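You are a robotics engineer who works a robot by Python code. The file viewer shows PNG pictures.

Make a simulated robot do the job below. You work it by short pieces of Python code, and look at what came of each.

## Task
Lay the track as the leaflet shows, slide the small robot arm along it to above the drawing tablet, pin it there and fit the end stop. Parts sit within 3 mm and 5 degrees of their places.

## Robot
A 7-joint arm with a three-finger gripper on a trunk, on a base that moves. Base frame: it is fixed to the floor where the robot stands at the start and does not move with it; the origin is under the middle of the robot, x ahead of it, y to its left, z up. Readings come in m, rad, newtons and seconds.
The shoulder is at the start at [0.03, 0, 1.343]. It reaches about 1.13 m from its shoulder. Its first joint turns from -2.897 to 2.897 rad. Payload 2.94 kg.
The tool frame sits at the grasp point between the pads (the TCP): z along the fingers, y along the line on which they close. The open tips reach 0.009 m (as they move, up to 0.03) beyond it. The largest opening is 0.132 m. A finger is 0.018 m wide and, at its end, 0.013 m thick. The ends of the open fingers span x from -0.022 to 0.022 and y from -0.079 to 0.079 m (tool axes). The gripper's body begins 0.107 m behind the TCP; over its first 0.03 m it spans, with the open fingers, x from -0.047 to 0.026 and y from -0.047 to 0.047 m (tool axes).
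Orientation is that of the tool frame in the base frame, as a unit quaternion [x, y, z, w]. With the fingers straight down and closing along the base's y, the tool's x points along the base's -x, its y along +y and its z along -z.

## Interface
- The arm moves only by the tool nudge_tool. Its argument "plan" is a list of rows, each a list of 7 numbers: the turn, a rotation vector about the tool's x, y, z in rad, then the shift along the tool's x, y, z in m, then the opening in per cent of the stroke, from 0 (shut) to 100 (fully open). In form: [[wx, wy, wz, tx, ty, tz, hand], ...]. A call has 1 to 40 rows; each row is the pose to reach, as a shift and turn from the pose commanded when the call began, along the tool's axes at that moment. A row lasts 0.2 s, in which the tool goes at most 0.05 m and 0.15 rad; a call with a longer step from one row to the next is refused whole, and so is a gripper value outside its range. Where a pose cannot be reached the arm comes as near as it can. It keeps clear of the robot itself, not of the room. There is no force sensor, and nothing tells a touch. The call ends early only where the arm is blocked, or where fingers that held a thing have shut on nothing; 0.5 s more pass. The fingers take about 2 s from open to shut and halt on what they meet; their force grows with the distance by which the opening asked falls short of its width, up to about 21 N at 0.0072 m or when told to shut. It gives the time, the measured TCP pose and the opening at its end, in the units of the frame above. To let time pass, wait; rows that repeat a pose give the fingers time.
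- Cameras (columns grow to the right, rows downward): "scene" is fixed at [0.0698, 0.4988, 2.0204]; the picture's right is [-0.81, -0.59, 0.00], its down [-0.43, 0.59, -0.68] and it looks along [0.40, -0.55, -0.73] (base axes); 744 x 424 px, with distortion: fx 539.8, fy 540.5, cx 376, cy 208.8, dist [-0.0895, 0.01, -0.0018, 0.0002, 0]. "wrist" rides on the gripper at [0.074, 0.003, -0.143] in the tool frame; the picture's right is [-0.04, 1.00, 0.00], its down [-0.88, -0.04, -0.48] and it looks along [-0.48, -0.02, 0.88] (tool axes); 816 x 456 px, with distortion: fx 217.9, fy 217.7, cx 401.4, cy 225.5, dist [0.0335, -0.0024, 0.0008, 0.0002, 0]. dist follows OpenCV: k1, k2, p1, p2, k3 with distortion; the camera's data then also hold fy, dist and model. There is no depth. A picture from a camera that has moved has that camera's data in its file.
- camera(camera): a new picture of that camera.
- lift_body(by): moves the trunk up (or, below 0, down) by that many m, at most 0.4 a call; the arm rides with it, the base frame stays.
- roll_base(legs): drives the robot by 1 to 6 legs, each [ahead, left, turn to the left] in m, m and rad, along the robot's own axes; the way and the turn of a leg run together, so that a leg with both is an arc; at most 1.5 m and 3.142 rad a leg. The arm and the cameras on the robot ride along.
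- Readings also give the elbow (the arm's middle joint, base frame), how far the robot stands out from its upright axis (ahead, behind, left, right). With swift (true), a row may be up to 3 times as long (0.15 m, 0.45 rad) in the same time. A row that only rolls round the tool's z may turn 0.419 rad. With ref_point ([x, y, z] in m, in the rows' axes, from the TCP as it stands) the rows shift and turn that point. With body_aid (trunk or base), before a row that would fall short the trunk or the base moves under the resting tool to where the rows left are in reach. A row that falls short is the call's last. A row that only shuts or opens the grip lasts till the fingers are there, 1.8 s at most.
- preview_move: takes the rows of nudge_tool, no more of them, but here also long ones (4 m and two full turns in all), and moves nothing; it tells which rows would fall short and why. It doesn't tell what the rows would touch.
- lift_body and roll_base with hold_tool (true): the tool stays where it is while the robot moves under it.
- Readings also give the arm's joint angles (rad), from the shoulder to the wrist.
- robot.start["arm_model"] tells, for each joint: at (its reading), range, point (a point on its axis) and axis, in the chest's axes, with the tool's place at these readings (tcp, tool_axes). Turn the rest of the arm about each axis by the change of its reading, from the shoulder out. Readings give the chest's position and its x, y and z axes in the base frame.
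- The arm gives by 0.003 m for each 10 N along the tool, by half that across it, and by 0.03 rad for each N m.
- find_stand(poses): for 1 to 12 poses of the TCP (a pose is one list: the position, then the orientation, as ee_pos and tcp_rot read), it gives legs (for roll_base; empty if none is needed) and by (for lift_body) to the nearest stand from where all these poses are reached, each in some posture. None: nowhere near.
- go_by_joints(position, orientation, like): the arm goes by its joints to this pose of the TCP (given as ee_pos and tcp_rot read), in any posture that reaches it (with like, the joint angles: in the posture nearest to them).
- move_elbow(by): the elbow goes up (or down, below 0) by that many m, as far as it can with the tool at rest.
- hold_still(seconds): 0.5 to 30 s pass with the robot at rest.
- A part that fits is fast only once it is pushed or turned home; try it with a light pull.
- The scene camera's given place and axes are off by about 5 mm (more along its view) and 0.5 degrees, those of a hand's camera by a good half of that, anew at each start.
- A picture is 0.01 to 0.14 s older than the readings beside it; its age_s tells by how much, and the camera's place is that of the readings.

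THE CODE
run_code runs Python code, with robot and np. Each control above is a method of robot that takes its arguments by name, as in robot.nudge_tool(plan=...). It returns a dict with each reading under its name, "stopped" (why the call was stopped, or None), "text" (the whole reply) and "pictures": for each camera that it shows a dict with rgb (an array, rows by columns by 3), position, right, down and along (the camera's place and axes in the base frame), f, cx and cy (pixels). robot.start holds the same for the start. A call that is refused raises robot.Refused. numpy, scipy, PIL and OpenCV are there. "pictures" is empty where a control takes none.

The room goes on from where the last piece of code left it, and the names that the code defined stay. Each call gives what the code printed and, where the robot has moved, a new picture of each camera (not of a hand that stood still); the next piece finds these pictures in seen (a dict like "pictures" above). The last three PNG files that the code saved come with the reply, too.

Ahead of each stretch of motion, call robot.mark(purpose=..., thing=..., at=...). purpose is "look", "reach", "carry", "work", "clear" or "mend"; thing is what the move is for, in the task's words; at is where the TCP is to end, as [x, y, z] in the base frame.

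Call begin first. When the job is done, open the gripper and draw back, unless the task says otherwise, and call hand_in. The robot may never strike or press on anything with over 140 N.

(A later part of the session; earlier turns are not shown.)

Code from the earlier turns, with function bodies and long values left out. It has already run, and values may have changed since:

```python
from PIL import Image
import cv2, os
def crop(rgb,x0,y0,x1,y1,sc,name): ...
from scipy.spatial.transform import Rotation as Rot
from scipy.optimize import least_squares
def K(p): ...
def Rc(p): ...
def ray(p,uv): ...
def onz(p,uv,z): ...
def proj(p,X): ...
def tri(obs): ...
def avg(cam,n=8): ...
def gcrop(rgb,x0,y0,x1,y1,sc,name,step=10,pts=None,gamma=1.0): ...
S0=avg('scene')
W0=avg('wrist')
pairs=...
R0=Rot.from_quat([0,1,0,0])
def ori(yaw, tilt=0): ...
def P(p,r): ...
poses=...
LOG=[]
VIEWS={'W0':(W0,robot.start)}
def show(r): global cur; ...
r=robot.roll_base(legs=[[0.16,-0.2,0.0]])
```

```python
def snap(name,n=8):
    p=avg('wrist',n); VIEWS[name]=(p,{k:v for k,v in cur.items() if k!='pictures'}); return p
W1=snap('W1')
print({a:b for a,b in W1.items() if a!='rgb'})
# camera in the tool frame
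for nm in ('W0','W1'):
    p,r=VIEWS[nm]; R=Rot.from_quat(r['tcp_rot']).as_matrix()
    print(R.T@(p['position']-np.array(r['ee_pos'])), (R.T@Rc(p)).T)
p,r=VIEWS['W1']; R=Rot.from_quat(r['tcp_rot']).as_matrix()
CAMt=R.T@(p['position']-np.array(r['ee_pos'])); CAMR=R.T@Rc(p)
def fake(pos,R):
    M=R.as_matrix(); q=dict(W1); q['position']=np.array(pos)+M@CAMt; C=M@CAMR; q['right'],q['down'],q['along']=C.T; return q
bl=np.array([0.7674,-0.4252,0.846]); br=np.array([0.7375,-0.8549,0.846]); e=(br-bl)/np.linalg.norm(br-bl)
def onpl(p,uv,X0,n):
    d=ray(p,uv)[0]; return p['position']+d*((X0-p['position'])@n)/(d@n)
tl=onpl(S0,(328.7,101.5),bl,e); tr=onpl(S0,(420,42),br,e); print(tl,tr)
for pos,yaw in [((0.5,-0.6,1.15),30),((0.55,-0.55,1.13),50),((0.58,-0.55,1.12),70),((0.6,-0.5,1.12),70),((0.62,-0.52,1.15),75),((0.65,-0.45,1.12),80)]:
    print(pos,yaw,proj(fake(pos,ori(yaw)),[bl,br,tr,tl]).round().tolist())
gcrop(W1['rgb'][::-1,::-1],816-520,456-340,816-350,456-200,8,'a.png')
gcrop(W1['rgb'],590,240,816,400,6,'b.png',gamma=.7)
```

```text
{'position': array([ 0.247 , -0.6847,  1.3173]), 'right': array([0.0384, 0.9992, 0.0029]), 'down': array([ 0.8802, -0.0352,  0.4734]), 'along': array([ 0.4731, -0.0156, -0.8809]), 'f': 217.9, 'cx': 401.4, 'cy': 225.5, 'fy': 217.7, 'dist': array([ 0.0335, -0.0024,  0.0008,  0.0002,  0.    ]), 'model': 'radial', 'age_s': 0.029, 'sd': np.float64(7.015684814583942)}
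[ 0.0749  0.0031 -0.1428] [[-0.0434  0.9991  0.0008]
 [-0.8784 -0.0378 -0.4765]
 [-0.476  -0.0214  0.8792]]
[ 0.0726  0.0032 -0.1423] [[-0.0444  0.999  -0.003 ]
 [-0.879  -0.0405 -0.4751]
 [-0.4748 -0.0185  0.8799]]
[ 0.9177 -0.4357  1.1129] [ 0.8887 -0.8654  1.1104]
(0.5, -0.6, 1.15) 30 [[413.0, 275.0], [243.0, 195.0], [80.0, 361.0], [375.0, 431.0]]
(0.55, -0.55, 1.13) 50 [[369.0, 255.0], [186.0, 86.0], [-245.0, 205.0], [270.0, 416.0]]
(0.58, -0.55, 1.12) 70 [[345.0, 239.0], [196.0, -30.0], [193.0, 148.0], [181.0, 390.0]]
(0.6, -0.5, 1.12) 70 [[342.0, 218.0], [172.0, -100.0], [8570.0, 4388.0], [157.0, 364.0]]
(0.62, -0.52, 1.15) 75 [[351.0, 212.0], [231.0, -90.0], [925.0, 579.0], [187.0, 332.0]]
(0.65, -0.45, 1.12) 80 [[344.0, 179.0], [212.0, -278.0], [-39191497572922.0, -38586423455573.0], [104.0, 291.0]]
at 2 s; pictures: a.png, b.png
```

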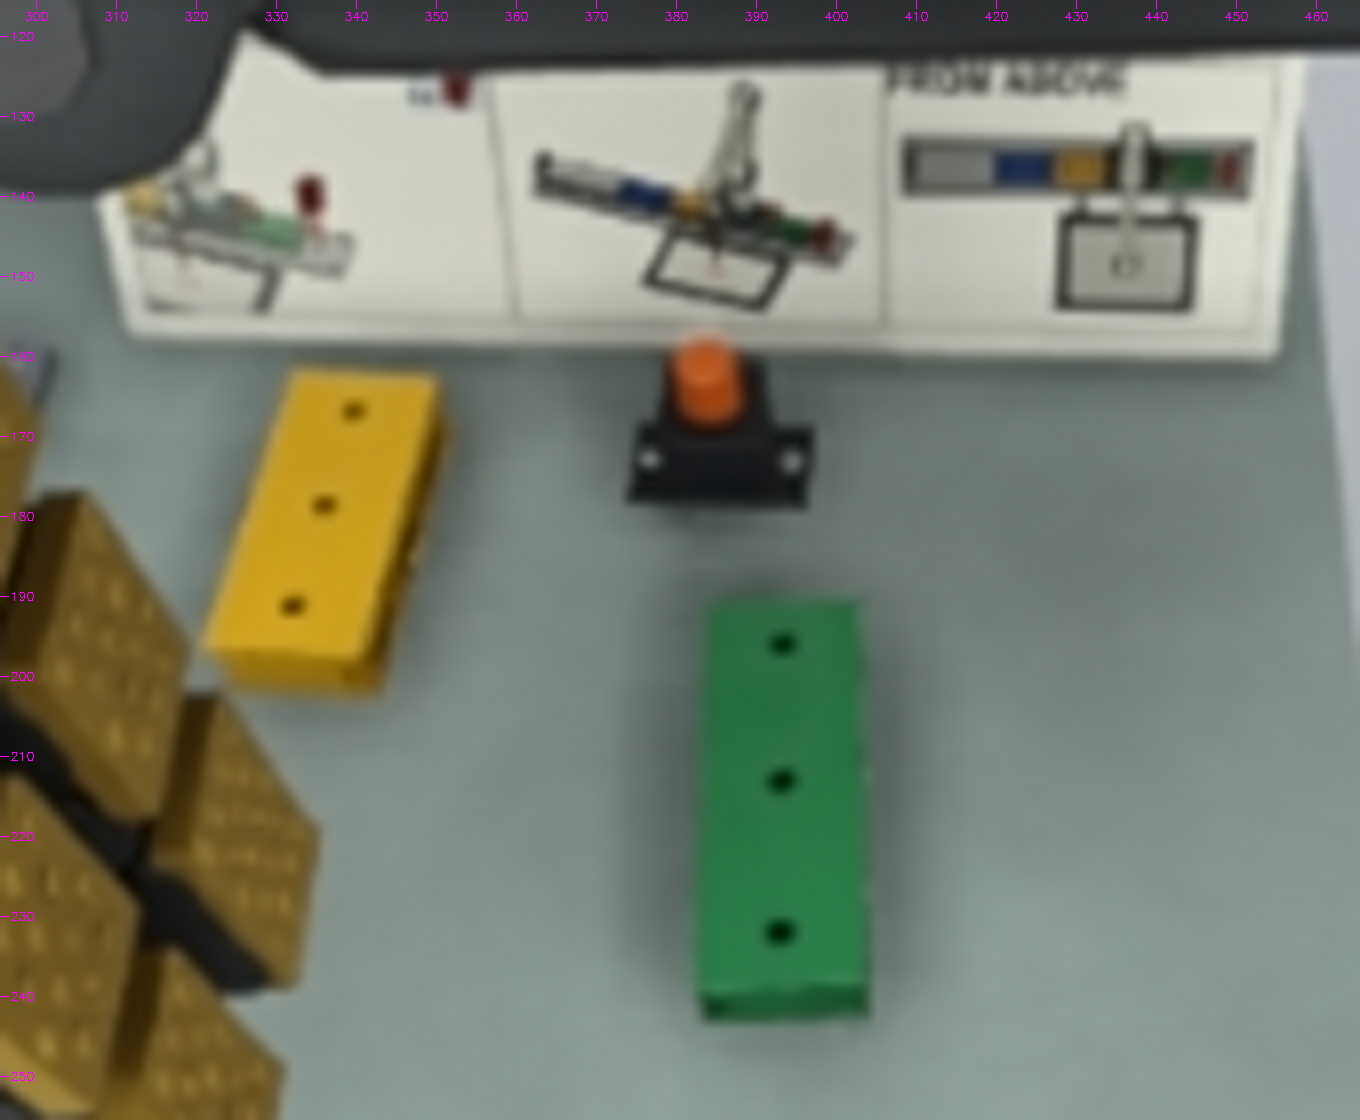

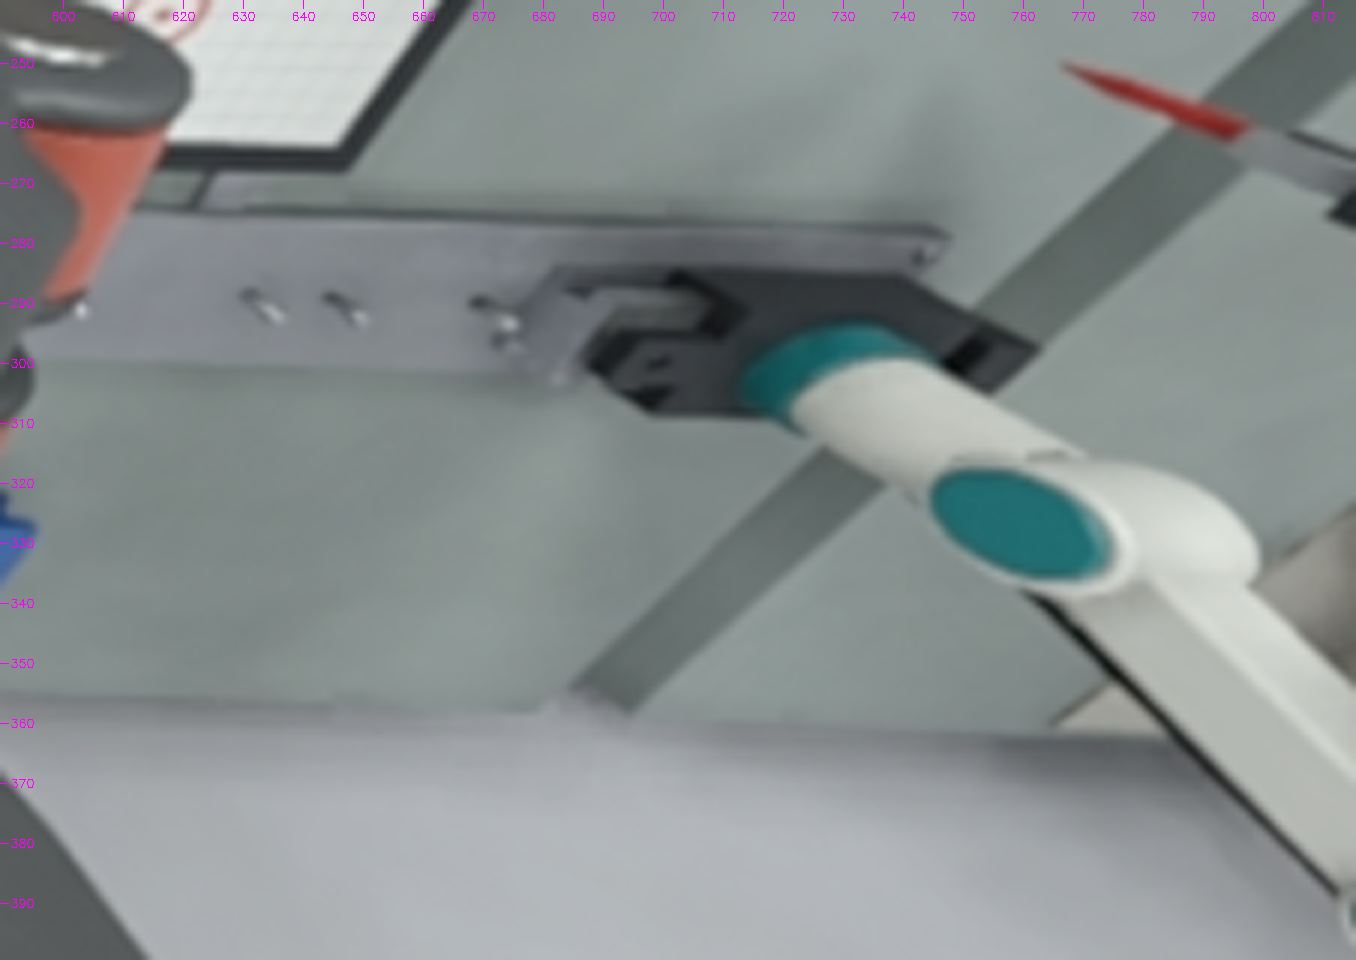

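```python
def lf(u,v): return (tl*(1-u)+tr*u)*(1-v)+(bl*(1-u)+br*u)*v
pts=[lf(.34,.66),lf(.54,.66),lf(.5,.5),lf(.83,.55),lf(.04,.97),lf(.5,.25)]
for pos,yaw in [((0.5,-0.6,1.15),30),((0.55,-0.55,1.13),50),((0.58,-0.5,1.11),50),((0.58,-0.52,1.12),60),((0.6,-0.5,1.12),60),((0.6,-0.47,1.1),50),((0.6,-0.47,1.1),60),((0.62,-0.5,1.1),60)]:
    print(pos,yaw,proj(fake(pos,ori(yaw)),pts).round().astype(int).tolist())
from scipy.interpolate import PchipInterpolator, CubicSpline
HAND=100.
def pose():
    return np.array(cur['ee_pos'],float),Rot.from_quat(cur['tcp_rot'])
def mkrows(way,R1=None,hand=None,v=0.04,w=0.12,blend=0.04,rs=(0,1),hs=(0,1),nmin=2,start=None):
    """rounded polyline through way, eased in and out; turn spread over fraction rs of the way"""
    p0,Ra=start if start is not None else pose()
    if R1 is None: R1=Ra
    if hand is None: hand=HAND
    W=[p0]+[np.array(a,float) for a in way]; pts=[W[0]]
    for i in range(1,len(W)-1):
        a,b,c=W[i-1],W[i],W[i+1]; la=np.linalg.norm(b-a); lc=np.linalg.norm(c-b)
        bi=blend[i-1] if np.ndim(blend) else blend
        A=b+(a-b)/la*min(bi,la*.5); C=b+(c-b)/lc*min(bi,lc*.5)
        for t in np.linspace(0,1,15): pts.append((1-t)**2*A+2*t*(1-t)*b+t*t*C)
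    pts.append(W[-1]); pts=np.array(pts); sl=np.r_[0,np.cumsum(np.linalg.norm(np.diff(pts,axis=0),axis=1))]; L=max(sl[-1],1e-9)
    rv=(Ra.inv()*R1).as_rotvec()
    for n in range(nmin,41):
        k=min(3,n/2); sp=np.minimum(1,np.minimum((np.arange(n)+.6)/k,(n-np.arange(n)-.4)/k)); f=np.cumsum(sp)/sp.sum()
        X=np.stack([np.interp(f*L,sl,pts[:,j]) for j in range(3)],1)
        g=np.clip((f-rs[0])/(rs[1]-rs[0]),0,1); h=np.clip((f-hs[0])/(hs[1]-hs[0]),0,1)
        if np.diff(np.r_[0,f]).max()*L<=v and np.diff(np.r_[0,g]).max()*np.linalg.norm(rv)<=w: break
    T=Ra.inv().apply(X-p0)
    return [[float(a) for a in np.r_[rv*g[i],T[i],HAND+(hand-HAND)*h[i]]] for i in range(n)]
def run(rows):
    global HAND
    r=robot.nudge_tool(plan=rows); HAND=rows[-1][6]; show(r)
    if r['stopped']: print(r['text'])
    return r
rows=mkrows([(0.6,-0.5,1.12)],ori(60))
print(len(rows),robot.preview_move(plan=rows)['text'])
print(robot.find_stand(poses=poses)['text'])
```

```text
(0.5, -0.6, 1.15) 30 [[347, 292], [309, 276], [305, 302], [234, 266], [407, 276], [282, 345]]
(0.55, -0.55, 1.13) 50 [[288, 249], [245, 216], [229, 244], [139, 166], [362, 254], [177, 286]]
(0.58, -0.5, 1.11) 50 [[266, 227], [215, 186], [194, 217], [77, 119], [353, 237], [125, 261]]
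(0.58, -0.52, 1.12) 60 [[264, 211], [218, 163], [192, 191], [84, 71], [346, 234], [114, 227]]
(0.6, -0.5, 1.12) 60 [[262, 195], [214, 143], [187, 170], [70, 37], [347, 222], [103, 203]]
(0.6, -0.47, 1.1) 50 [[252, 209], [194, 163], [168, 194], [31, 79], [348, 225], [85, 239]]
(0.6, -0.47, 1.1) 60 [[237, 183], [179, 123], [145, 152], [-4, -9], [335, 216], [36, 185]]
(0.62, -0.5, 1.1) 60 [[264, 193], [212, 136], [182, 165], [51, 16], [353, 222], [89, 201]]
12 every row is in reach
legs: [[0.075, 0.0, 0.0]]
by: 0.0
at 2 s; pictures: scene, wrist
```

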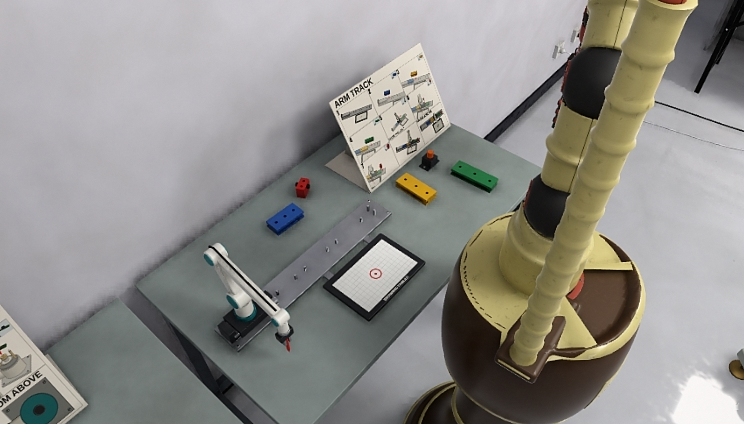

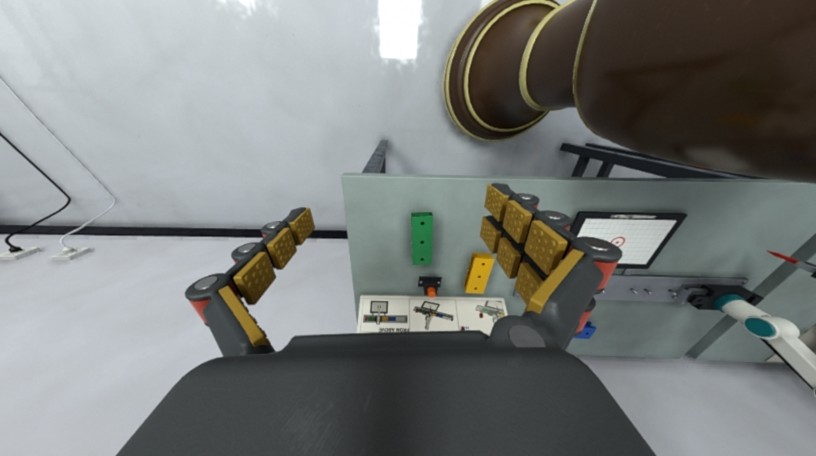

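```python
def prev(pos,R):
    p0,Ra=pose(); row=[float(a) for a in np.r_[(Ra.inv()*R).as_rotvec(),Ra.inv().apply(np.array(pos)-p0),HAND]]
    return robot.preview_move(plan=[row])['text']
for q in poses:
    print(np.round(q,2),robot.find_stand(poses=[q])['text'].replace('\n',' '),'|',prev(q[:3],Rot.from_quat(q[3:])))
```

```text
[ 0.89 -0.18  0.88 -0.67  0.75  0.    0.  ] legs: [[0.075, 0.0, 0.0]] by: 0.0 | every row is in reach
[ 0.89 -0.18  0.99 -0.67  0.75  0.    0.  ] legs: [[0.075, 0.0, 0.0]] by: 0.0 | every row is in reach
[ 0.74 -0.01  0.89 -0.68  0.73  0.    0.  ] legs: [] by: 0.0 | every row is in reach
[ 0.66 -0.5   0.88  0.06  1.    0.    0.  ] legs: [] by: 0.0 | every row is in reach
[ 0.54 -0.66  0.88  0.01  1.    0.    0.  ] legs: [] by: 0.0 | every row is in reach
[ 0.69 -0.64  0.9   0.    1.    0.    0.  ] legs: [] by: 0.0 | every row is in reach
[ 0.92 -0.3   0.9   0.54  0.84  0.    0.  ] legs: [[0.075, -0.075, 0.0]] by: 0.0 | every row is in reach
[ 0.92 -0.3   1.    0.54  0.84  0.    0.  ] legs: [[0.075, 0.0, 0.0]] by: 0.0 | every row is in reach
[ 0.71 -0.36  0.9   0.03  1.    0.    0.  ] legs: [] by: 0.0 | every row is in reach
[ 0.74  0.12  0.92 -0.63  0.68  0.26  0.28] legs: [] by: 0.0 | every row is in reach
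[ 0.72 -0.2   0.92 -0.63  0.68  0.26  0.28] legs: [] by: 0.0 | every row is in reach
at 2 s; pictures: scene, wrist
```

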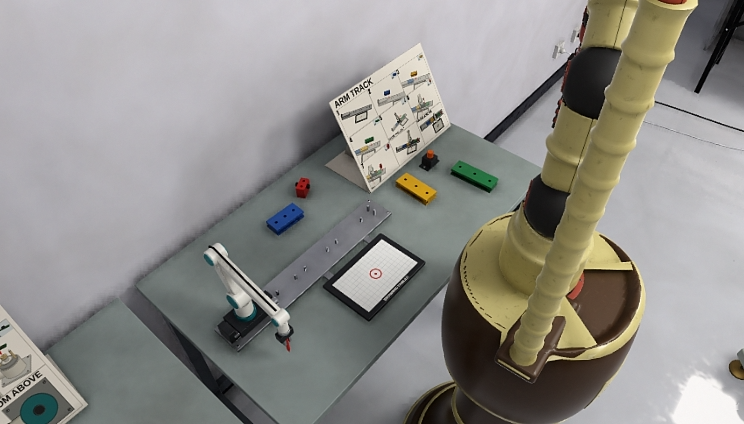

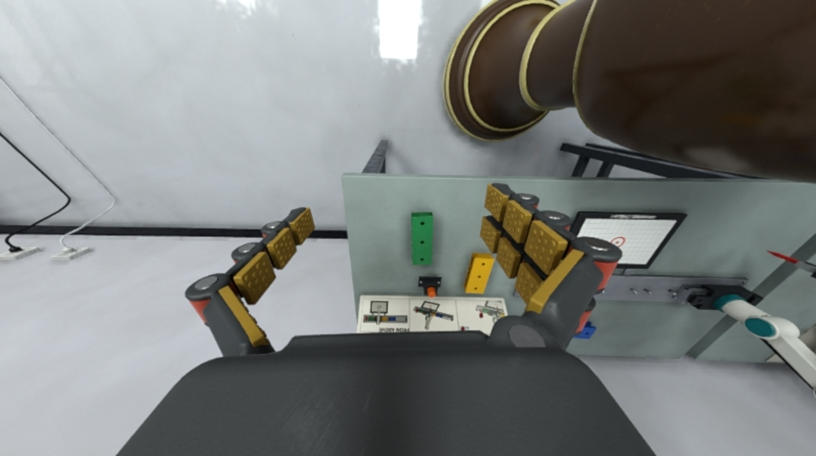

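```python
robot.mark(purpose='reach',thing='blue track piece',at=[0.6,-0.5,1.12])
r=run(mkrows([(0.6,-0.5,1.12)],ori(60),hand=80))
print(r['text'])
W2=snap('W2'); S2=avg('scene',4)
def camchk(p,r):
    R=Rot.from_quat(r['tcp_rot']).as_matrix()
    print(R.T@(p['position']-np.array(r['ee_pos'])), Rot.from_matrix(CAMR.T@R.T@Rc(p)).as_rotvec())
camchk(W2,r)
if 'wrist' in r['pictures']: camchk(r['pictures']['wrist'],r)
def rect(p,f,nu,nv,name,rng=((-.05,1.05),(-.05,1.05)),gamma=1):
    U,V=np.meshgrid(np.linspace(*rng[0],nu),np.linspace(*rng[1],nv))
    X=f(U.reshape(-1,1),V.reshape(-1,1)); uv=proj(p,X).reshape(nv,nu,2).astype(np.float32)
    im=cv2.remap(p['rgb'],uv[...,0],uv[...,1],cv2.INTER_CUBIC)
    if gamma!=1: im=(255*(im/255.)**gamma).astype(np.uint8)
    if name: Image.fromarray(im).save(name)
    return im
rect(W2,lf,1400,1000,'a.png');
```

```text
t 6.1 stopped None pos [0.6001, -0.5005, 1.1229] ypr [59.84 -0.27  0.24] w 0.1078 q [0.639, 0.243, 0.476, 1.784, 0.009, 0.639, -1.684]
time_s: 6.1
ee_pos: [0.6001, -0.5005, 1.1229]
tcp_rot: [-0.499, 0.867, 0.003, 0.001]
width: 0.1078
joint angles: [0.639, 0.243, 0.476, 1.784, 0.009, 0.639, -1.684]
elbow: [0.3681, -0.3365, 1.6982]
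joints allow a turn about the tool's z of: [4.538, -1.222]
trunk travel left (down, up): [-0.406, 0.134]
robot x, y, heading: [0.1516, -0.1975, 0.007]
stands out: [0.514, 0.299, 0.27, 0.392]
chest position: [0.1573, -0.1985, 1.3404]
chest axes: [[1.0, 0.0042, -0.0035], [-0.0042, 1.0, 0.0013], [0.0035, -0.0013, 1.0]]
[ 0.0749  0.0031 -0.1433] [-0.0015 -0.0052  0.0011]
at 6 s; pictures: scene, wrist, a.png
```

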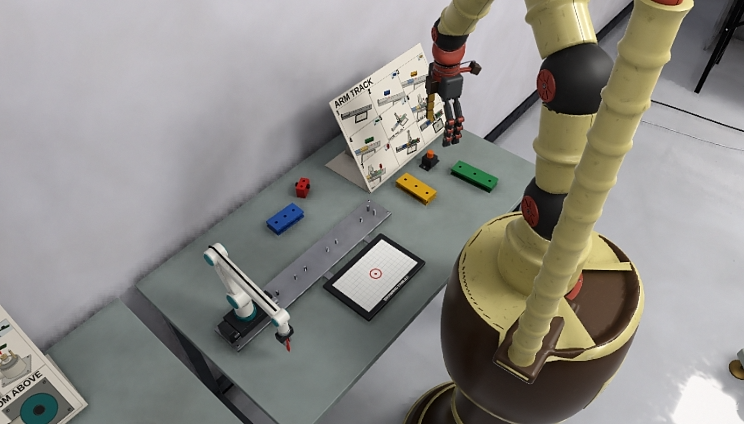

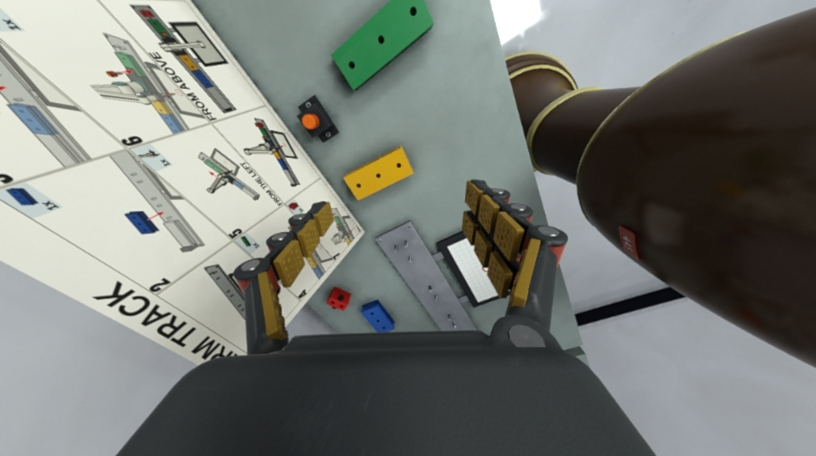

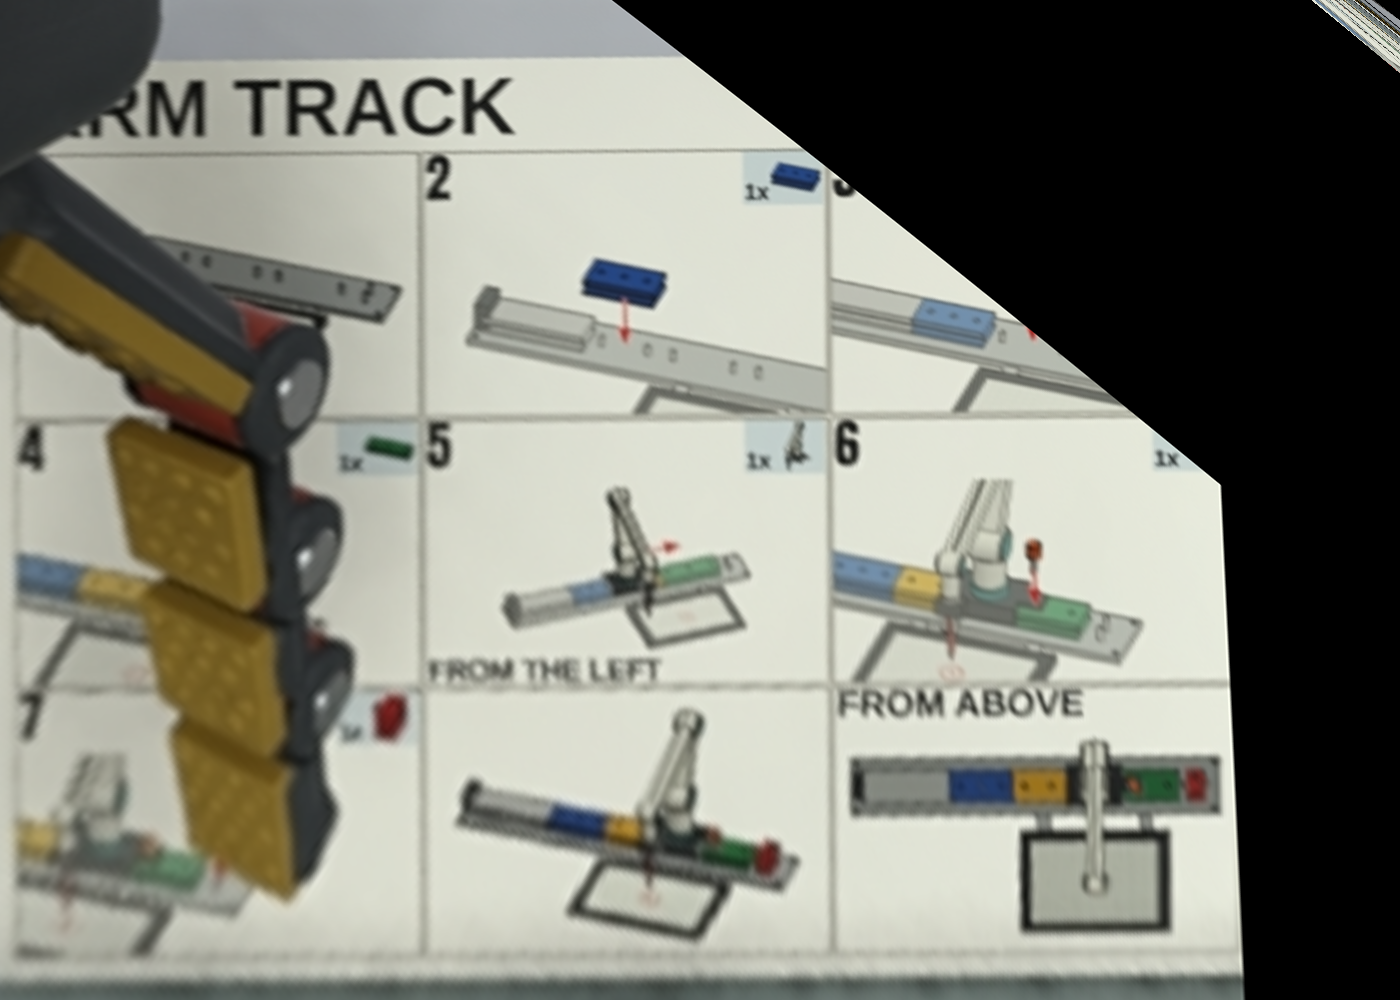

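```python
for i in range(3):
    p=robot.camera(camera='wrist')['pictures']['wrist']; print(p['position'],p['along'])
print(seen['wrist']['position'],seen['wrist']['along'],W2['position'],W2['along'])
robot.mark(purpose='reach',thing='blue track piece',at=[0.77,-0.30,1.02])
r=run(mkrows([(0.77,-0.30,1.02)],ori(75),hand=68))
W3=snap('W3'); S3=avg('scene',4); camchk(W3,r)
gcrop(W3['rgb'],330,110,530,340,5.5,'a.png')
```

```text
[ 0.56   -0.5646  1.2659] [ 0.2584  0.405  -0.877 ]
[ 0.56   -0.5646  1.2659] [ 0.2584  0.405  -0.877 ]
[ 0.56   -0.5646  1.2659] [ 0.2584  0.405  -0.877 ]
[ 0.56   -0.5646  1.2659] [ 0.2584  0.405  -0.877 ] [ 0.56   -0.5646  1.2659] [ 0.2584  0.405  -0.877 ]
t 9.0 stopped None pos [0.7719, -0.298, 1.0185] ypr [75.05  0.23 -0.11] w 0.0911 q [0.175, 0.543, 0.49, 1.524, -0.003, 0.579, -1.478]
[ 0.0746  0.0027 -0.1429] [-0.003  -0.0004 -0.0032]
at 9 s; pictures: scene, wrist, a.png
```

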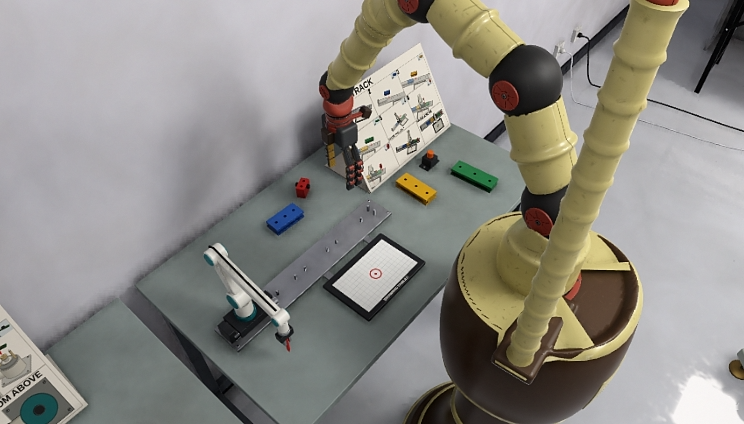

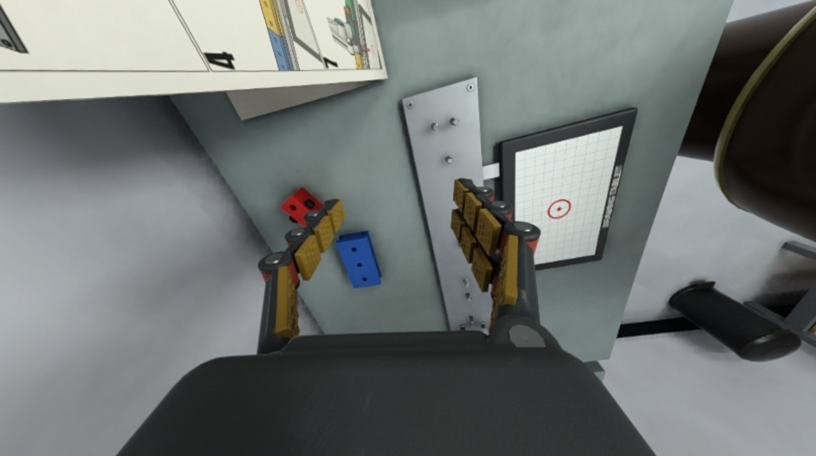

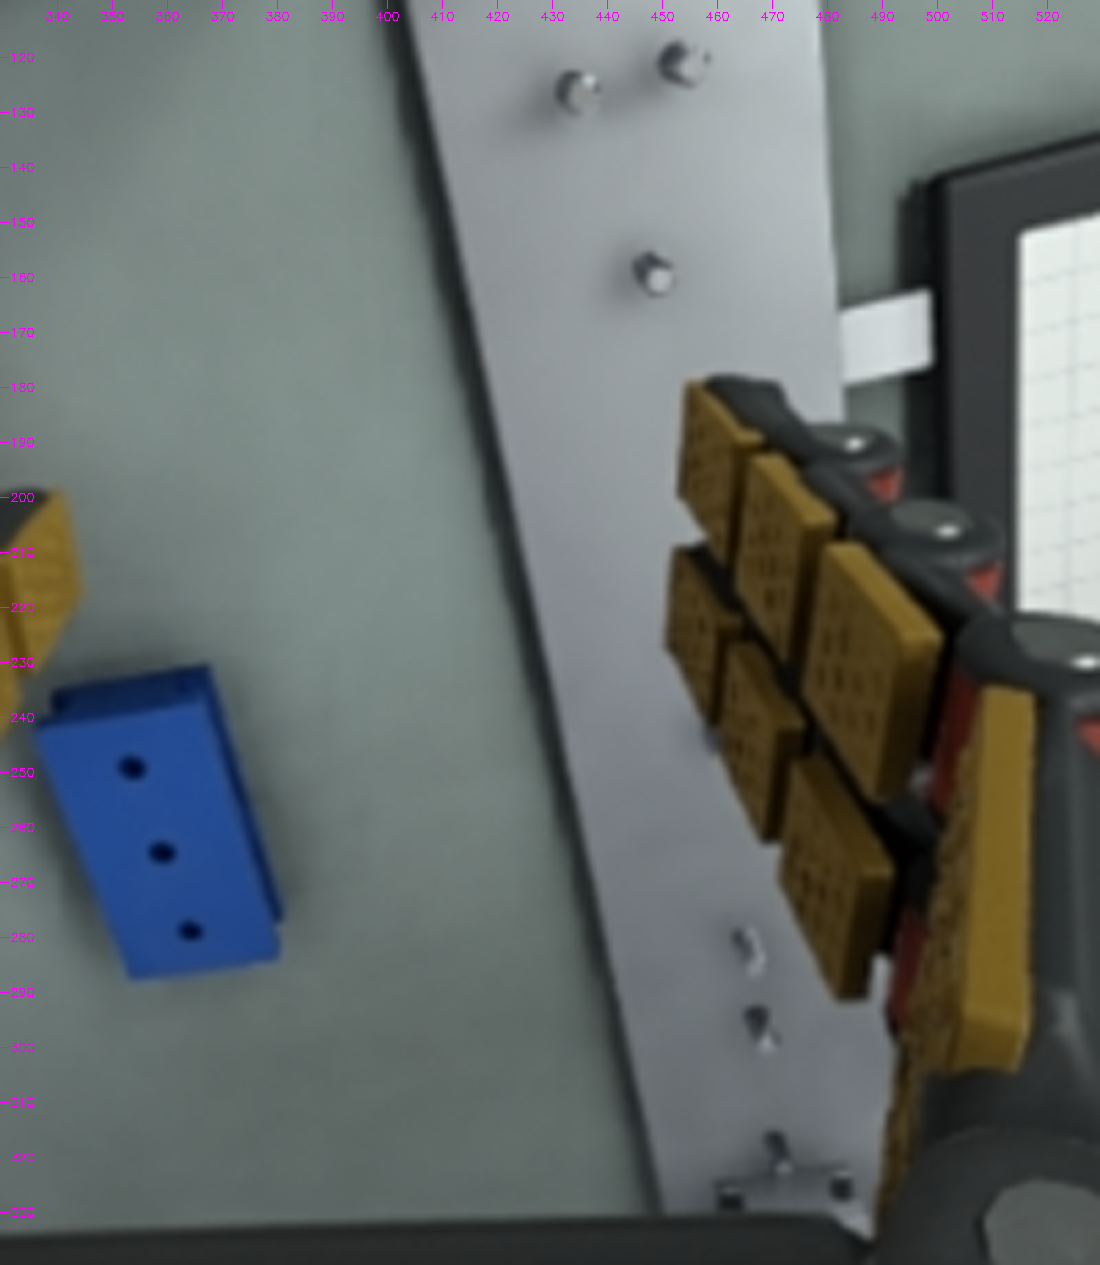

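```python
from scipy.ndimage import map_coordinates, gaussian_filter1d
def blob(p,uv,r=4,ch=None,sign=1):
    I=p['rgb'].astype(float); I=I.max(2) if ch is None else I[...,ch]
    u,v=uv
    for it in range(5):
        yy,xx=np.mgrid[-r-1:r+1.01:.25,-r-1:r+1.01:.25]; A=map_coordinates(I,[v+yy,u+xx],order=1); d=np.hypot(xx,yy)
        bg=np.median(A[(d>r)&(d<r+1)]); w=sign*(bg-A); w[d>r]=0; w=np.clip(w-.3*w.max(),0,None)
        u+=(w*xx).sum()/w.sum(); v+=(w*yy).sum()/w.sum()
    return np.array([u,v])
def und(p,uv):
    return cv2.undistortPointsIter(np.asarray(uv,float).reshape(-1,1,2),K(p),np.array(p['dist'],float),None,None,(3,50,1e-9)).reshape(-1,2)
def dis(p,n):
    n=np.asarray(n).reshape(-1,2); return proj(p,p['position']+np.c_[n,np.ones(len(n))]@Rc(p).T).reshape(-1,2)
def edgepts(p,a,b,I,hw=3,t0=.12,t1=.88,n=25,sign=0):
    na,nb=und(p,[a,b]); ts=np.linspace(t0,t1,n); P_=dis(p,na+ts[:,None]*(nb-na)); d=np.array(b,float)-a; d/=np.linalg.norm(d); nr=np.array([-d[1],d[0]])
    ss=np.arange(-hw,hw+.01,.1); out=[];G=[]
    for q in P_:
        X=q+ss[:,None]*nr; pr=map_coordinates(I,[X[:,1],X[:,0]],order=1); g=gaussian_filter1d(pr,5,order=1,mode='nearest'); g=np.abs(g) if sign==0 else g*sign
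        k=g.argmax(); w=np.clip(g-.6*g[k],0,None)*(np.abs(ss-ss[k])<1.5); out.append(q+nr*(w*ss).sum()/max(w.sum(),1e-9)); G.append(g[k])
    out=np.array(out);G=np.array(G); return out[G>.5*np.median(G)]
def fitline(p,pts):
    N=und(p,pts); m=np.ones(len(N),bool)
    for it in range(4):
        c=N[m].mean(0); nn=np.linalg.svd(N[m]-c)[2][1]; e=(N-c)@nn; m=np.abs(e)<max(2*np.median(np.abs(e))*1.5,.15/p['f'])
    return np.r_[nn,-nn@c]
def quad(p,c,I,hw=3,**k):
    c=np.array(c,float)
    for it in range(2):
        L=[fitline(p,edgepts(p,c[i],c[(i+1)%4],I,hw if it==0 else 2,**k)) for i in range(4)]
        X=np.array([np.cross(L[i-1],L[i]) for i in range(4)]); c=dis(p,X[:,:2]/X[:,2:])
    return c
def gray(p): return p['rgb'].astype(float).mean(2)
PIC={'S0':S0,'W0':W0,'W1':W1,'W2':W2,'W3':W3}
OBS={}
def add(v,k,uv,s=.3): OBS[(v,k)]=(np.array(uv,float),s)
for k,(a,b) in pairs.items():
    if k!='pin': add('S0',k,blob(S0,a,3)); add('W0',k,blob(W0,b,3))
for k,uv in dict(b1=(275.8,221.8),b2=(284.5,215.7),b3=(292.8,209.6)).items(): add('S0',k,blob(S0,uv,3))
for k,uv in dict(g1=(422,223),g2=(422,242),g3=(422,259),y1=(483,264),y2=(479,276.5),y3=(475.5,288)).items(): add('W1',k,blob(W1,uv,3.5))
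for k,uv in dict(g1=(413.5,11),g2=(381,39.5),g3=(352,65),y1=(398.5,166),y2=(378.5,175.5),y3=(359,185.5)).items(): add('W2',k,blob(W2,uv,6 if k[0]=='g' else 4))
for k,uv in dict(b3=(375,310),b2=(379,317),b1=(382.5,324)).items(): add('W2',k,blob(W2,uv,3))
for k,uv in dict(b3=(353.6,249.2),b2=(359,264.6),b1=(364.2,278.8)).items(): add('W3',k,blob(W3,uv,4))
add('S0','dot',blob(S0,(375.3,273.3),2.5,1)); add('W3','dot',blob(W3,(559,209),4,1)); add('W1','dot',blob(W1,(618.5,241),2.2,1),.5)
tq={'S0':[(381.3,238.5),(417.3,262),(368.5,312),(331.5,284.5)],'W3':[(515,152),(622,125),(595,256),(517,267)]}
c=quad(S0,tq['S0'],gray(S0),2); print(c)
for i in range(4): add('S0','T%d'%i,c[i])
I=gray(W3); L=[fitline(W3,edgepts(W3,(515,152),(622,125),I)),fitline(W3,edgepts(W3,(622,125),(595,256),I)),fitline(W3,edgepts(W3,(595,256),(537,264),I)),fitline(W3,edgepts(W3,(514,218),(515,152),I))]
X=np.array([np.cross(L[i-1],L[i]) for i in range(4)]); c=dis(W3,X[:,:2]/X[:,2:]); print(c)
for i in range(4): add('W3','T%d'%i,c[i])
gcrop(W2['rgb'],320,205,520,340,6.5,'a.png',pts=[o[0] for (v,k),o in OBS.items() if v=='W2'])
gcrop(W3['rgb'],370,60,650,290,4.5,'b.png',20,pts=[o[0] for (v,k),o in OBS.items() if v=='W3'])
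gcrop(W1['rgb'],560,200,700,280,8,'c.png',pts=[o[0] for (v,k),o in OBS.items() if v=='W1'])
```

```text
[[381.2059 238.6204]
 [417.3065 262.085 ]
 [368.3138 311.6818]
 [331.5224 284.636 ]]
[[514.9981 152.0313]
 [622.3522 125.3096]
 [594.0998 254.1595]
 [514.6646 267.7395]]
at 9 s; pictures: a.png, b.png, c.png
```

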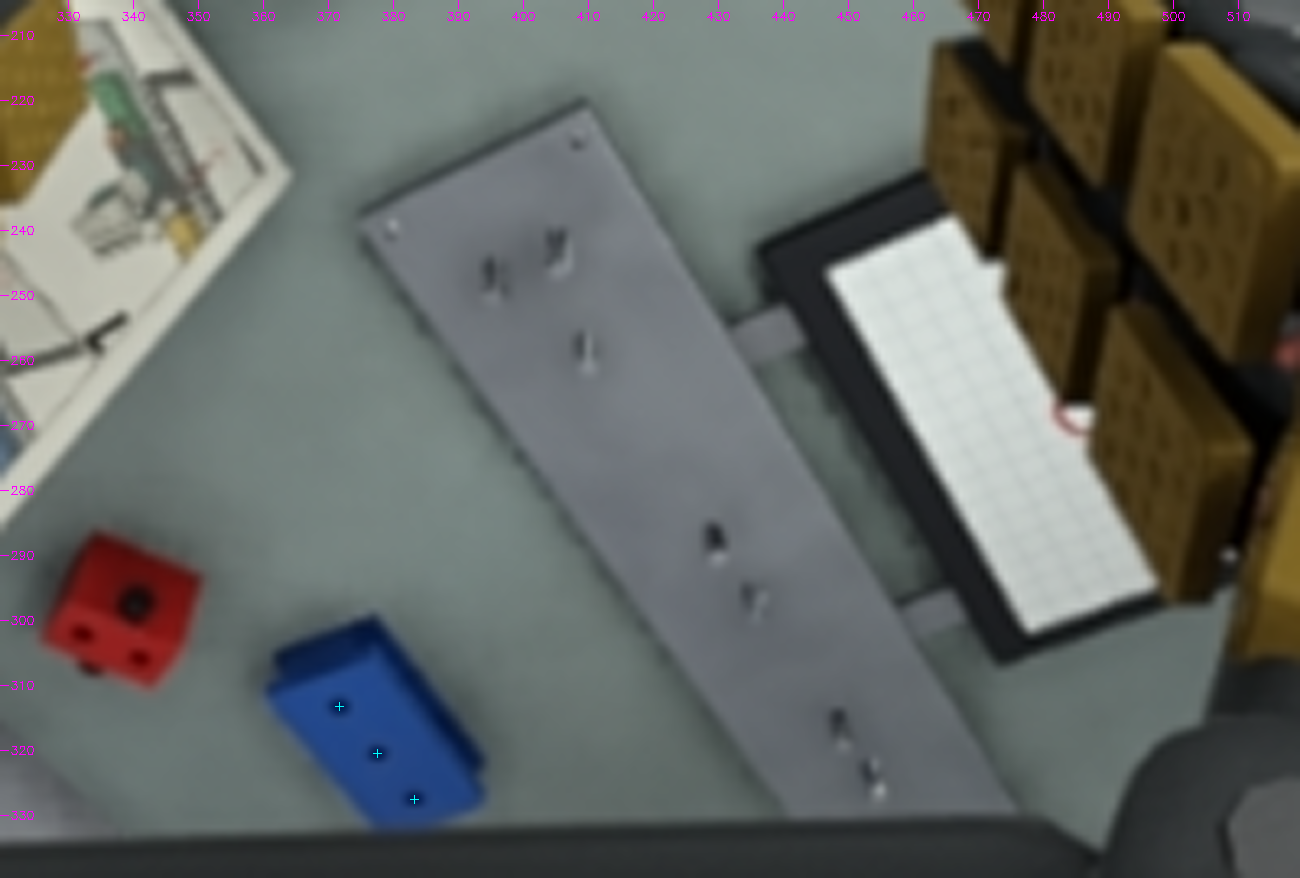

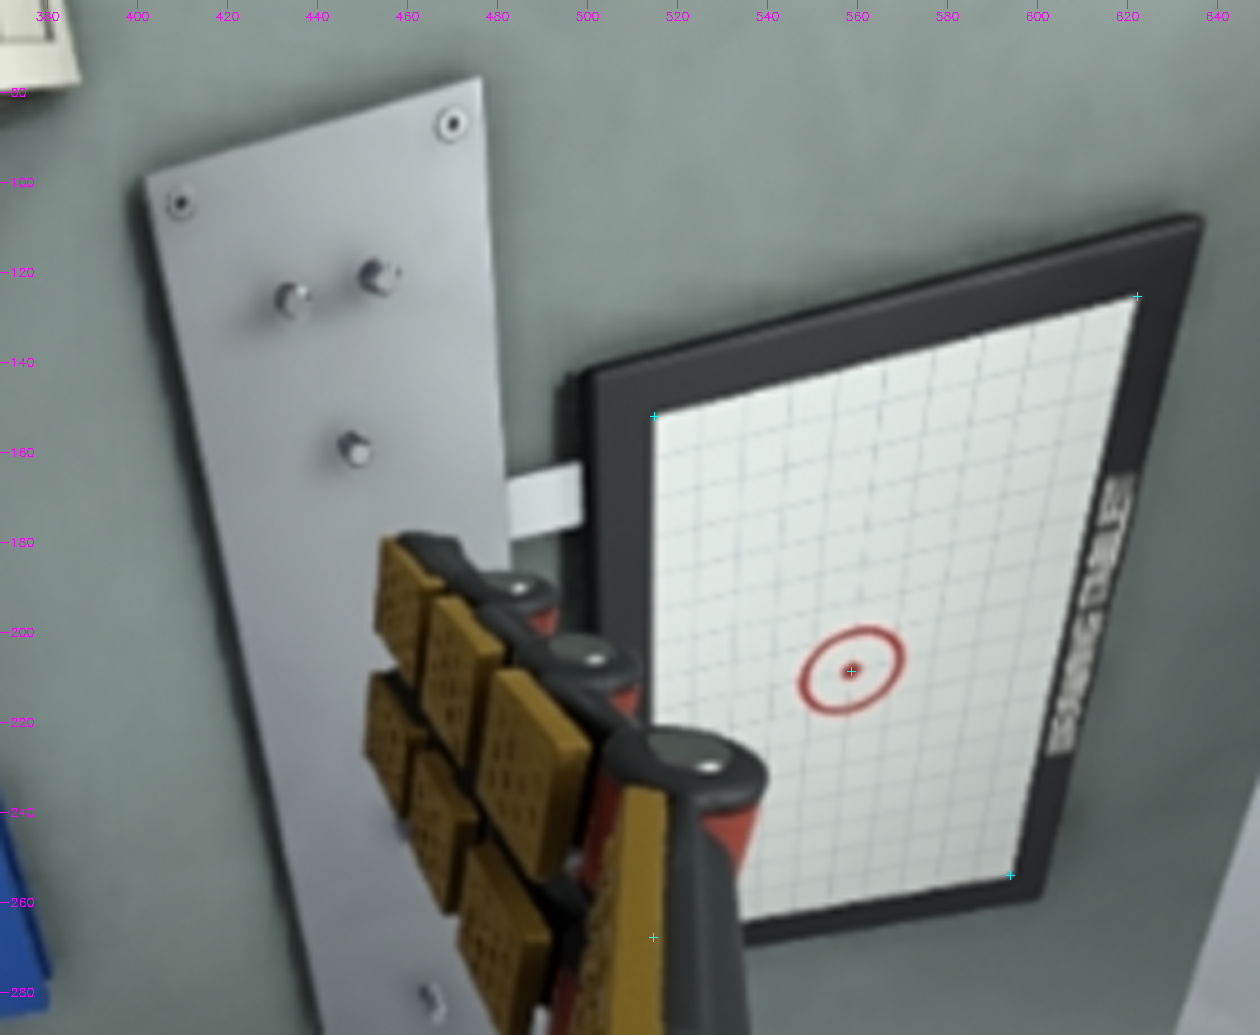

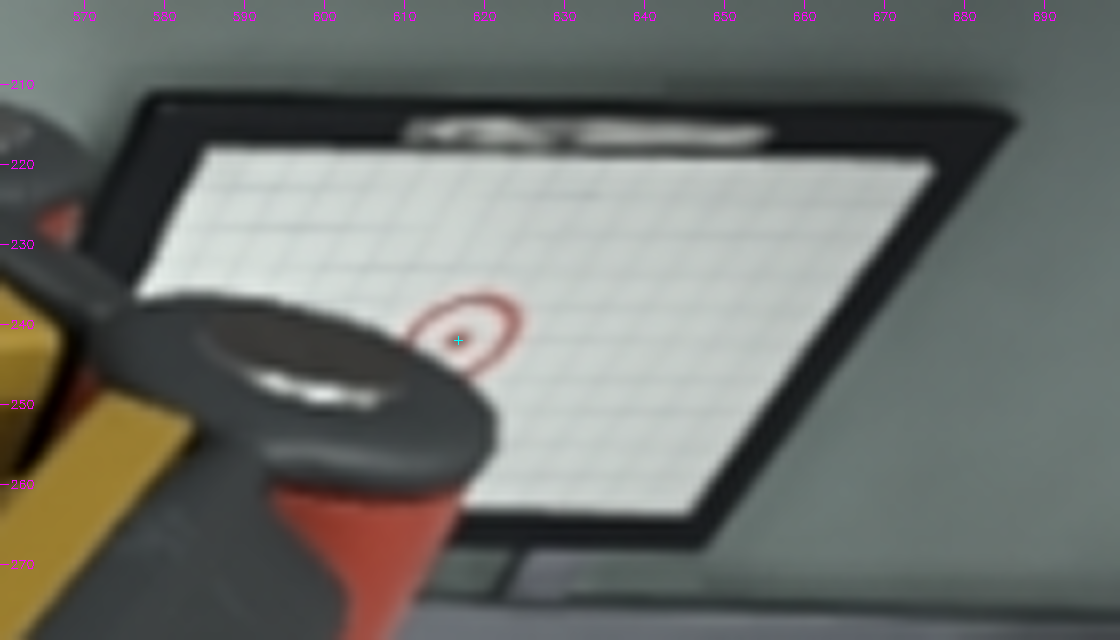

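```python
def corner(p,e1,e2,I=None,hw=2):
    I=gray(p) if I is None else I
    X=np.cross(fitline(p,edgepts(p,*e1,I,hw)),fitline(p,edgepts(p,*e2,I,hw))); return dis(p,X[:2]/X[2])[0]
add('W1','T1',corner(W1,((585,218),(676,219.3)),((585,218),(576.5,236))),.4)
add('W1','T2',corner(W1,((585,218),(676,219.3)),((676,219.3),(645.5,263.7))),.4)
add('W1','T3',corner(W1,((620,263.3),(645.5,263.7)),((676,219.3),(645.5,263.7))),.4)
add('W2','T0',corner(W2,((446.5,246),(465,238)),((446.5,246),(477.7,302.3))),.4)
add('W2','T3',corner(W2,((477.7,302.3),(497,295)),((446.5,246),(477.7,302.3))),.4)
add('W0','T0',corner(W0,((488.5,270.5),(480,304)),((480,304),(524,305.5))),.4)
add('W0','T1',corner(W0,((488.5,270.5),(480,304)),((488.5,270.5),(503,271))),.4)
add('S0','r1',blob(S0,(303.3,180.4),2.2),.4);add('S0','r2',blob(S0,(301,185.7),2.2),.4)
add('W2','r1',blob(W2,(332.2,302),2.5),.4);add('W2','r2',blob(W2,(341,305.6),2.5),.4)
SAMEZ=[['b1','b2','b3','y1','y2','y3','g1','g2','g3'],['T0','T1','T2','T3','dot'],['r1','r2']]
EXTRA=[]
def setcam(p,pos,C):
    q=dict(p); q['position']=np.array(pos); q['right'],q['down'],q['along']=C.T; return q
def fproj(p,pos,C,X):
    c=(X-pos)@C; x=c[:,0]/c[:,2]; y=c[:,1]/c[:,2]; k1,k2,p1,p2,k3=p['dist']; r2=x*x+y*y; q=1+k1*r2+k2*r2*r2
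    return np.c_[p['f']*(x*q+2*p1*x*y+p2*(r2+2*x*x))+p['cx'],p['fy']*(y*q+p1*(r2+2*y*y)+2*p2*x*y)+p['cy']]
rvm=lambda v:cv2.Rodrigues(np.asarray(v,float))[0]
def mrv(M): return np.array([M[2,1]-M[1,2],M[0,2]-M[2,0],M[1,0]-M[0,1]])/2
PT={};CAM={};TOOL={}
def BA(verbose=True):
    global MT,MR,NT,NR,sol
    vs=[v for v in VIEWS]; ks=sorted({k for (v,k) in OBS}); ks=[k for k in ks if sum(1 for (v,kk) in OBS if kk==k)>=2]
    pic=lambda v:S0 if v[0]=='S' else VIEWS[v][0]
    X0=np.array([PT[k] if k in PT else tri([(pic(v),o[0]) for (v,kk),o in OBS.items() if kk==k])[0] for k in ks])
    by={v:[(ks.index(k),o[0],o[1],k) for (vv,k),o in OBS.items() if vv==v and k in ks] for v in ['S0']+vs}
    by={v:(np.array([a[0] for a in b],int),np.array([a[1] for a in b]),np.array([a[2] for a in b])[:,None],[a[3] for a in b]) for v,b in by.items()}
    rd={v:(np.array(VIEWS[v][1]['ee_pos']),Rot.from_quat(VIEWS[v][1]['tcp_rot']).as_matrix(),VIEWS[v][0]['position'],Rc(VIEWS[v][0])) for v in vs}; SR=Rc(S0)
    def unp(x):
        nt=CAMt+x[0:3]; nr=CAMR@rvm(x[3:6]); mt=nt+x[6:9]; mr=nr@rvm(x[9:12])
        cams={'S0':(S0['position']+x[12:15],SR@rvm(x[15:18]))}; tools={}
        for i,v in enumerate(vs):
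            d=x[18+6*i:24+6*i]; t=rd[v][0]+d[:3]; R=rd[v][1]@rvm(d[3:]); tools[v]=(t,R); cams[v]=(t+R@mt,R@mr)
        return nt,nr,mt,mr,cams,tools,X0+x[18+6*len(vs):].reshape(-1,3)
    def res(x):
        nt,nr,mt,mr,cams,tools,X=unp(x)
        o=[(nt-[.074,.003,-.143])/.0003,x[6:9]/.003,x[9:12]/.005,x[12:15]/.007,x[15:18]/.009]
        for i,v in enumerate(vs):
            d=x[18+6*i:24+6*i]; t,R=tools[v]; k=3 if v=='W0' else 1
            o+=[d[:3]/(.0007*k),d[3:]/(.002*k),(t+R@nt-rd[v][2])/(.0007*k),mrv(rd[v][3].T@R@nr)/(.002*k)]
        for v,(ii,uv,sg,_) in by.items():
            if len(ii): o.append(((fproj(pic(v),*cams[v],X[ii])-uv)/sg).ravel())
        for g in SAMEZ:
            z=np.array([X[ks.index(k),2] for k in g if k in ks])
            if len(z)>1: o.append((z-z.mean())/.0002)
        D=dict(zip(ks,X))
        for f in EXTRA: o.append(np.atleast_1d(f(D)))
        return np.concatenate(o)
    sol=least_squares(res,np.zeros(18+6*len(vs)+3*len(ks)),x_scale=.001,loss='soft_l1',f_scale=2)
    NT,NR,MT,MR,cams,tools,X=unp(sol.x); sd=np.sqrt(np.diag(np.linalg.inv(sol.jac.T@sol.jac)))
    for v in cams: CAM[v]=setcam(pic(v),*cams[v])
    TOOL.update(tools); PT.update(dict(zip(ks,X)))
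    print('cost',round(sol.cost,1),'mount',sol.x[6:12],'sd',sd[6:12],'scene',sol.x[12:18])
    for v,(ii,uv,sg,kk) in by.items():
        if len(ii):
            e=np.linalg.norm(fproj(pic(v),*cams[v],X[ii])-uv,axis=1)
            if verbose or e.max()>1 or v==vs[-1]: print(v,len(ii),'rms',np.sqrt((e**2).mean()).round(2),'max',kk[e.argmax()],e.max().round(2),'' if v=='S0' else sol.x[18+6*vs.index(v):24+6*vs.index(v)])
    if verbose:
        for i,k in enumerate(ks): print(k,X[i],sd[18+6*len(vs)+3*i:][:3])
BA()
```

```text
cost 9.5 mount [-0.0008  0.0031 -0.0005 -0.002   0.0022  0.0003] sd [0.0016 0.0019 0.0029 0.002  0.0025 0.003 ] scene [-0.0022 -0.0007 -0.0032 -0.0081 -0.0048 -0.0063]
S0 16 rms 0.09 max T1 0.14 
W0 8 rms 0.13 max T0 0.23 [-0.0003  0.0003  0.0003  0.0011 -0.0003 -0.0024]
W1 10 rms 0.13 max T1 0.25 [ 0.0009  0.0001 -0.0003 -0.0004  0.0004  0.0005]
W2 13 rms 0.12 max T0 0.28 [-0.0007 -0.0004  0.     -0.0001  0.0007  0.0013]
W3 8 rms 0.07 max T0 0.13 [ 0.0004 -0.0002  0.0001  0.0005 -0.0013 -0.0015]
T0 [ 0.6193 -0.271   0.8585] [0.0014 0.0013 0.0035]
T1 [ 0.4938 -0.2632  0.8585] [0.0012 0.0011 0.0035]
T2 [ 0.5064 -0.0625  0.8585] [0.0013 0.0014 0.0035]
T3 [ 0.632  -0.0704  0.8585] [0.0016 0.0015 0.0035]
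b1 [ 0.8881 -0.1342  0.8703] [0.0025 0.0021 0.0036]
b2 [ 0.8845 -0.1661  0.8703] [0.0025 0.002  0.0036]
b3 [ 0.8809 -0.1977  0.8703] [0.0024 0.002  0.0036]
dot [ 0.5626 -0.167   0.8585] [0.0013 0.0013 0.0035]
g1 [ 0.4847 -0.6415  0.8703] [0.0017 0.0018 0.0036]
g2 [ 0.5368 -0.6416  0.8703] [0.0018 0.0019 0.0036]
g3 [ 0.5889 -0.6416  0.8703] [0.0019 0.0019 0.0036]
r1 [ 0.9264 -0.2956  0.8843] [0.0028 0.0023 0.0038]
r2 [ 0.9166 -0.2741  0.8844] [0.0028 0.0022 0.0038]
y1 [ 0.6098 -0.4846  0.8703] [0.0017 0.0016 0.0036]
y2 [ 0.6518 -0.4892  0.8703] [0.0019 0.0017 0.0036]
y3 [ 0.6936 -0.4938  0.8703] [0.002  0.0017 0.0036]
at 9 s; pictures: none, as the robot has not moved
```

```python
gcrop(W1['rgb'],280,170,520,270,6,'a.png',gamma=.7)
gcrop(W2['rgb'],280,170,520,270,6,'b.png',gamma=.7)
gcrop(W3['rgb'],280,170,520,270,6,'c.png',gamma=.7)
```

```text
at 9 s; pictures: a.png, b.png, c.png
```

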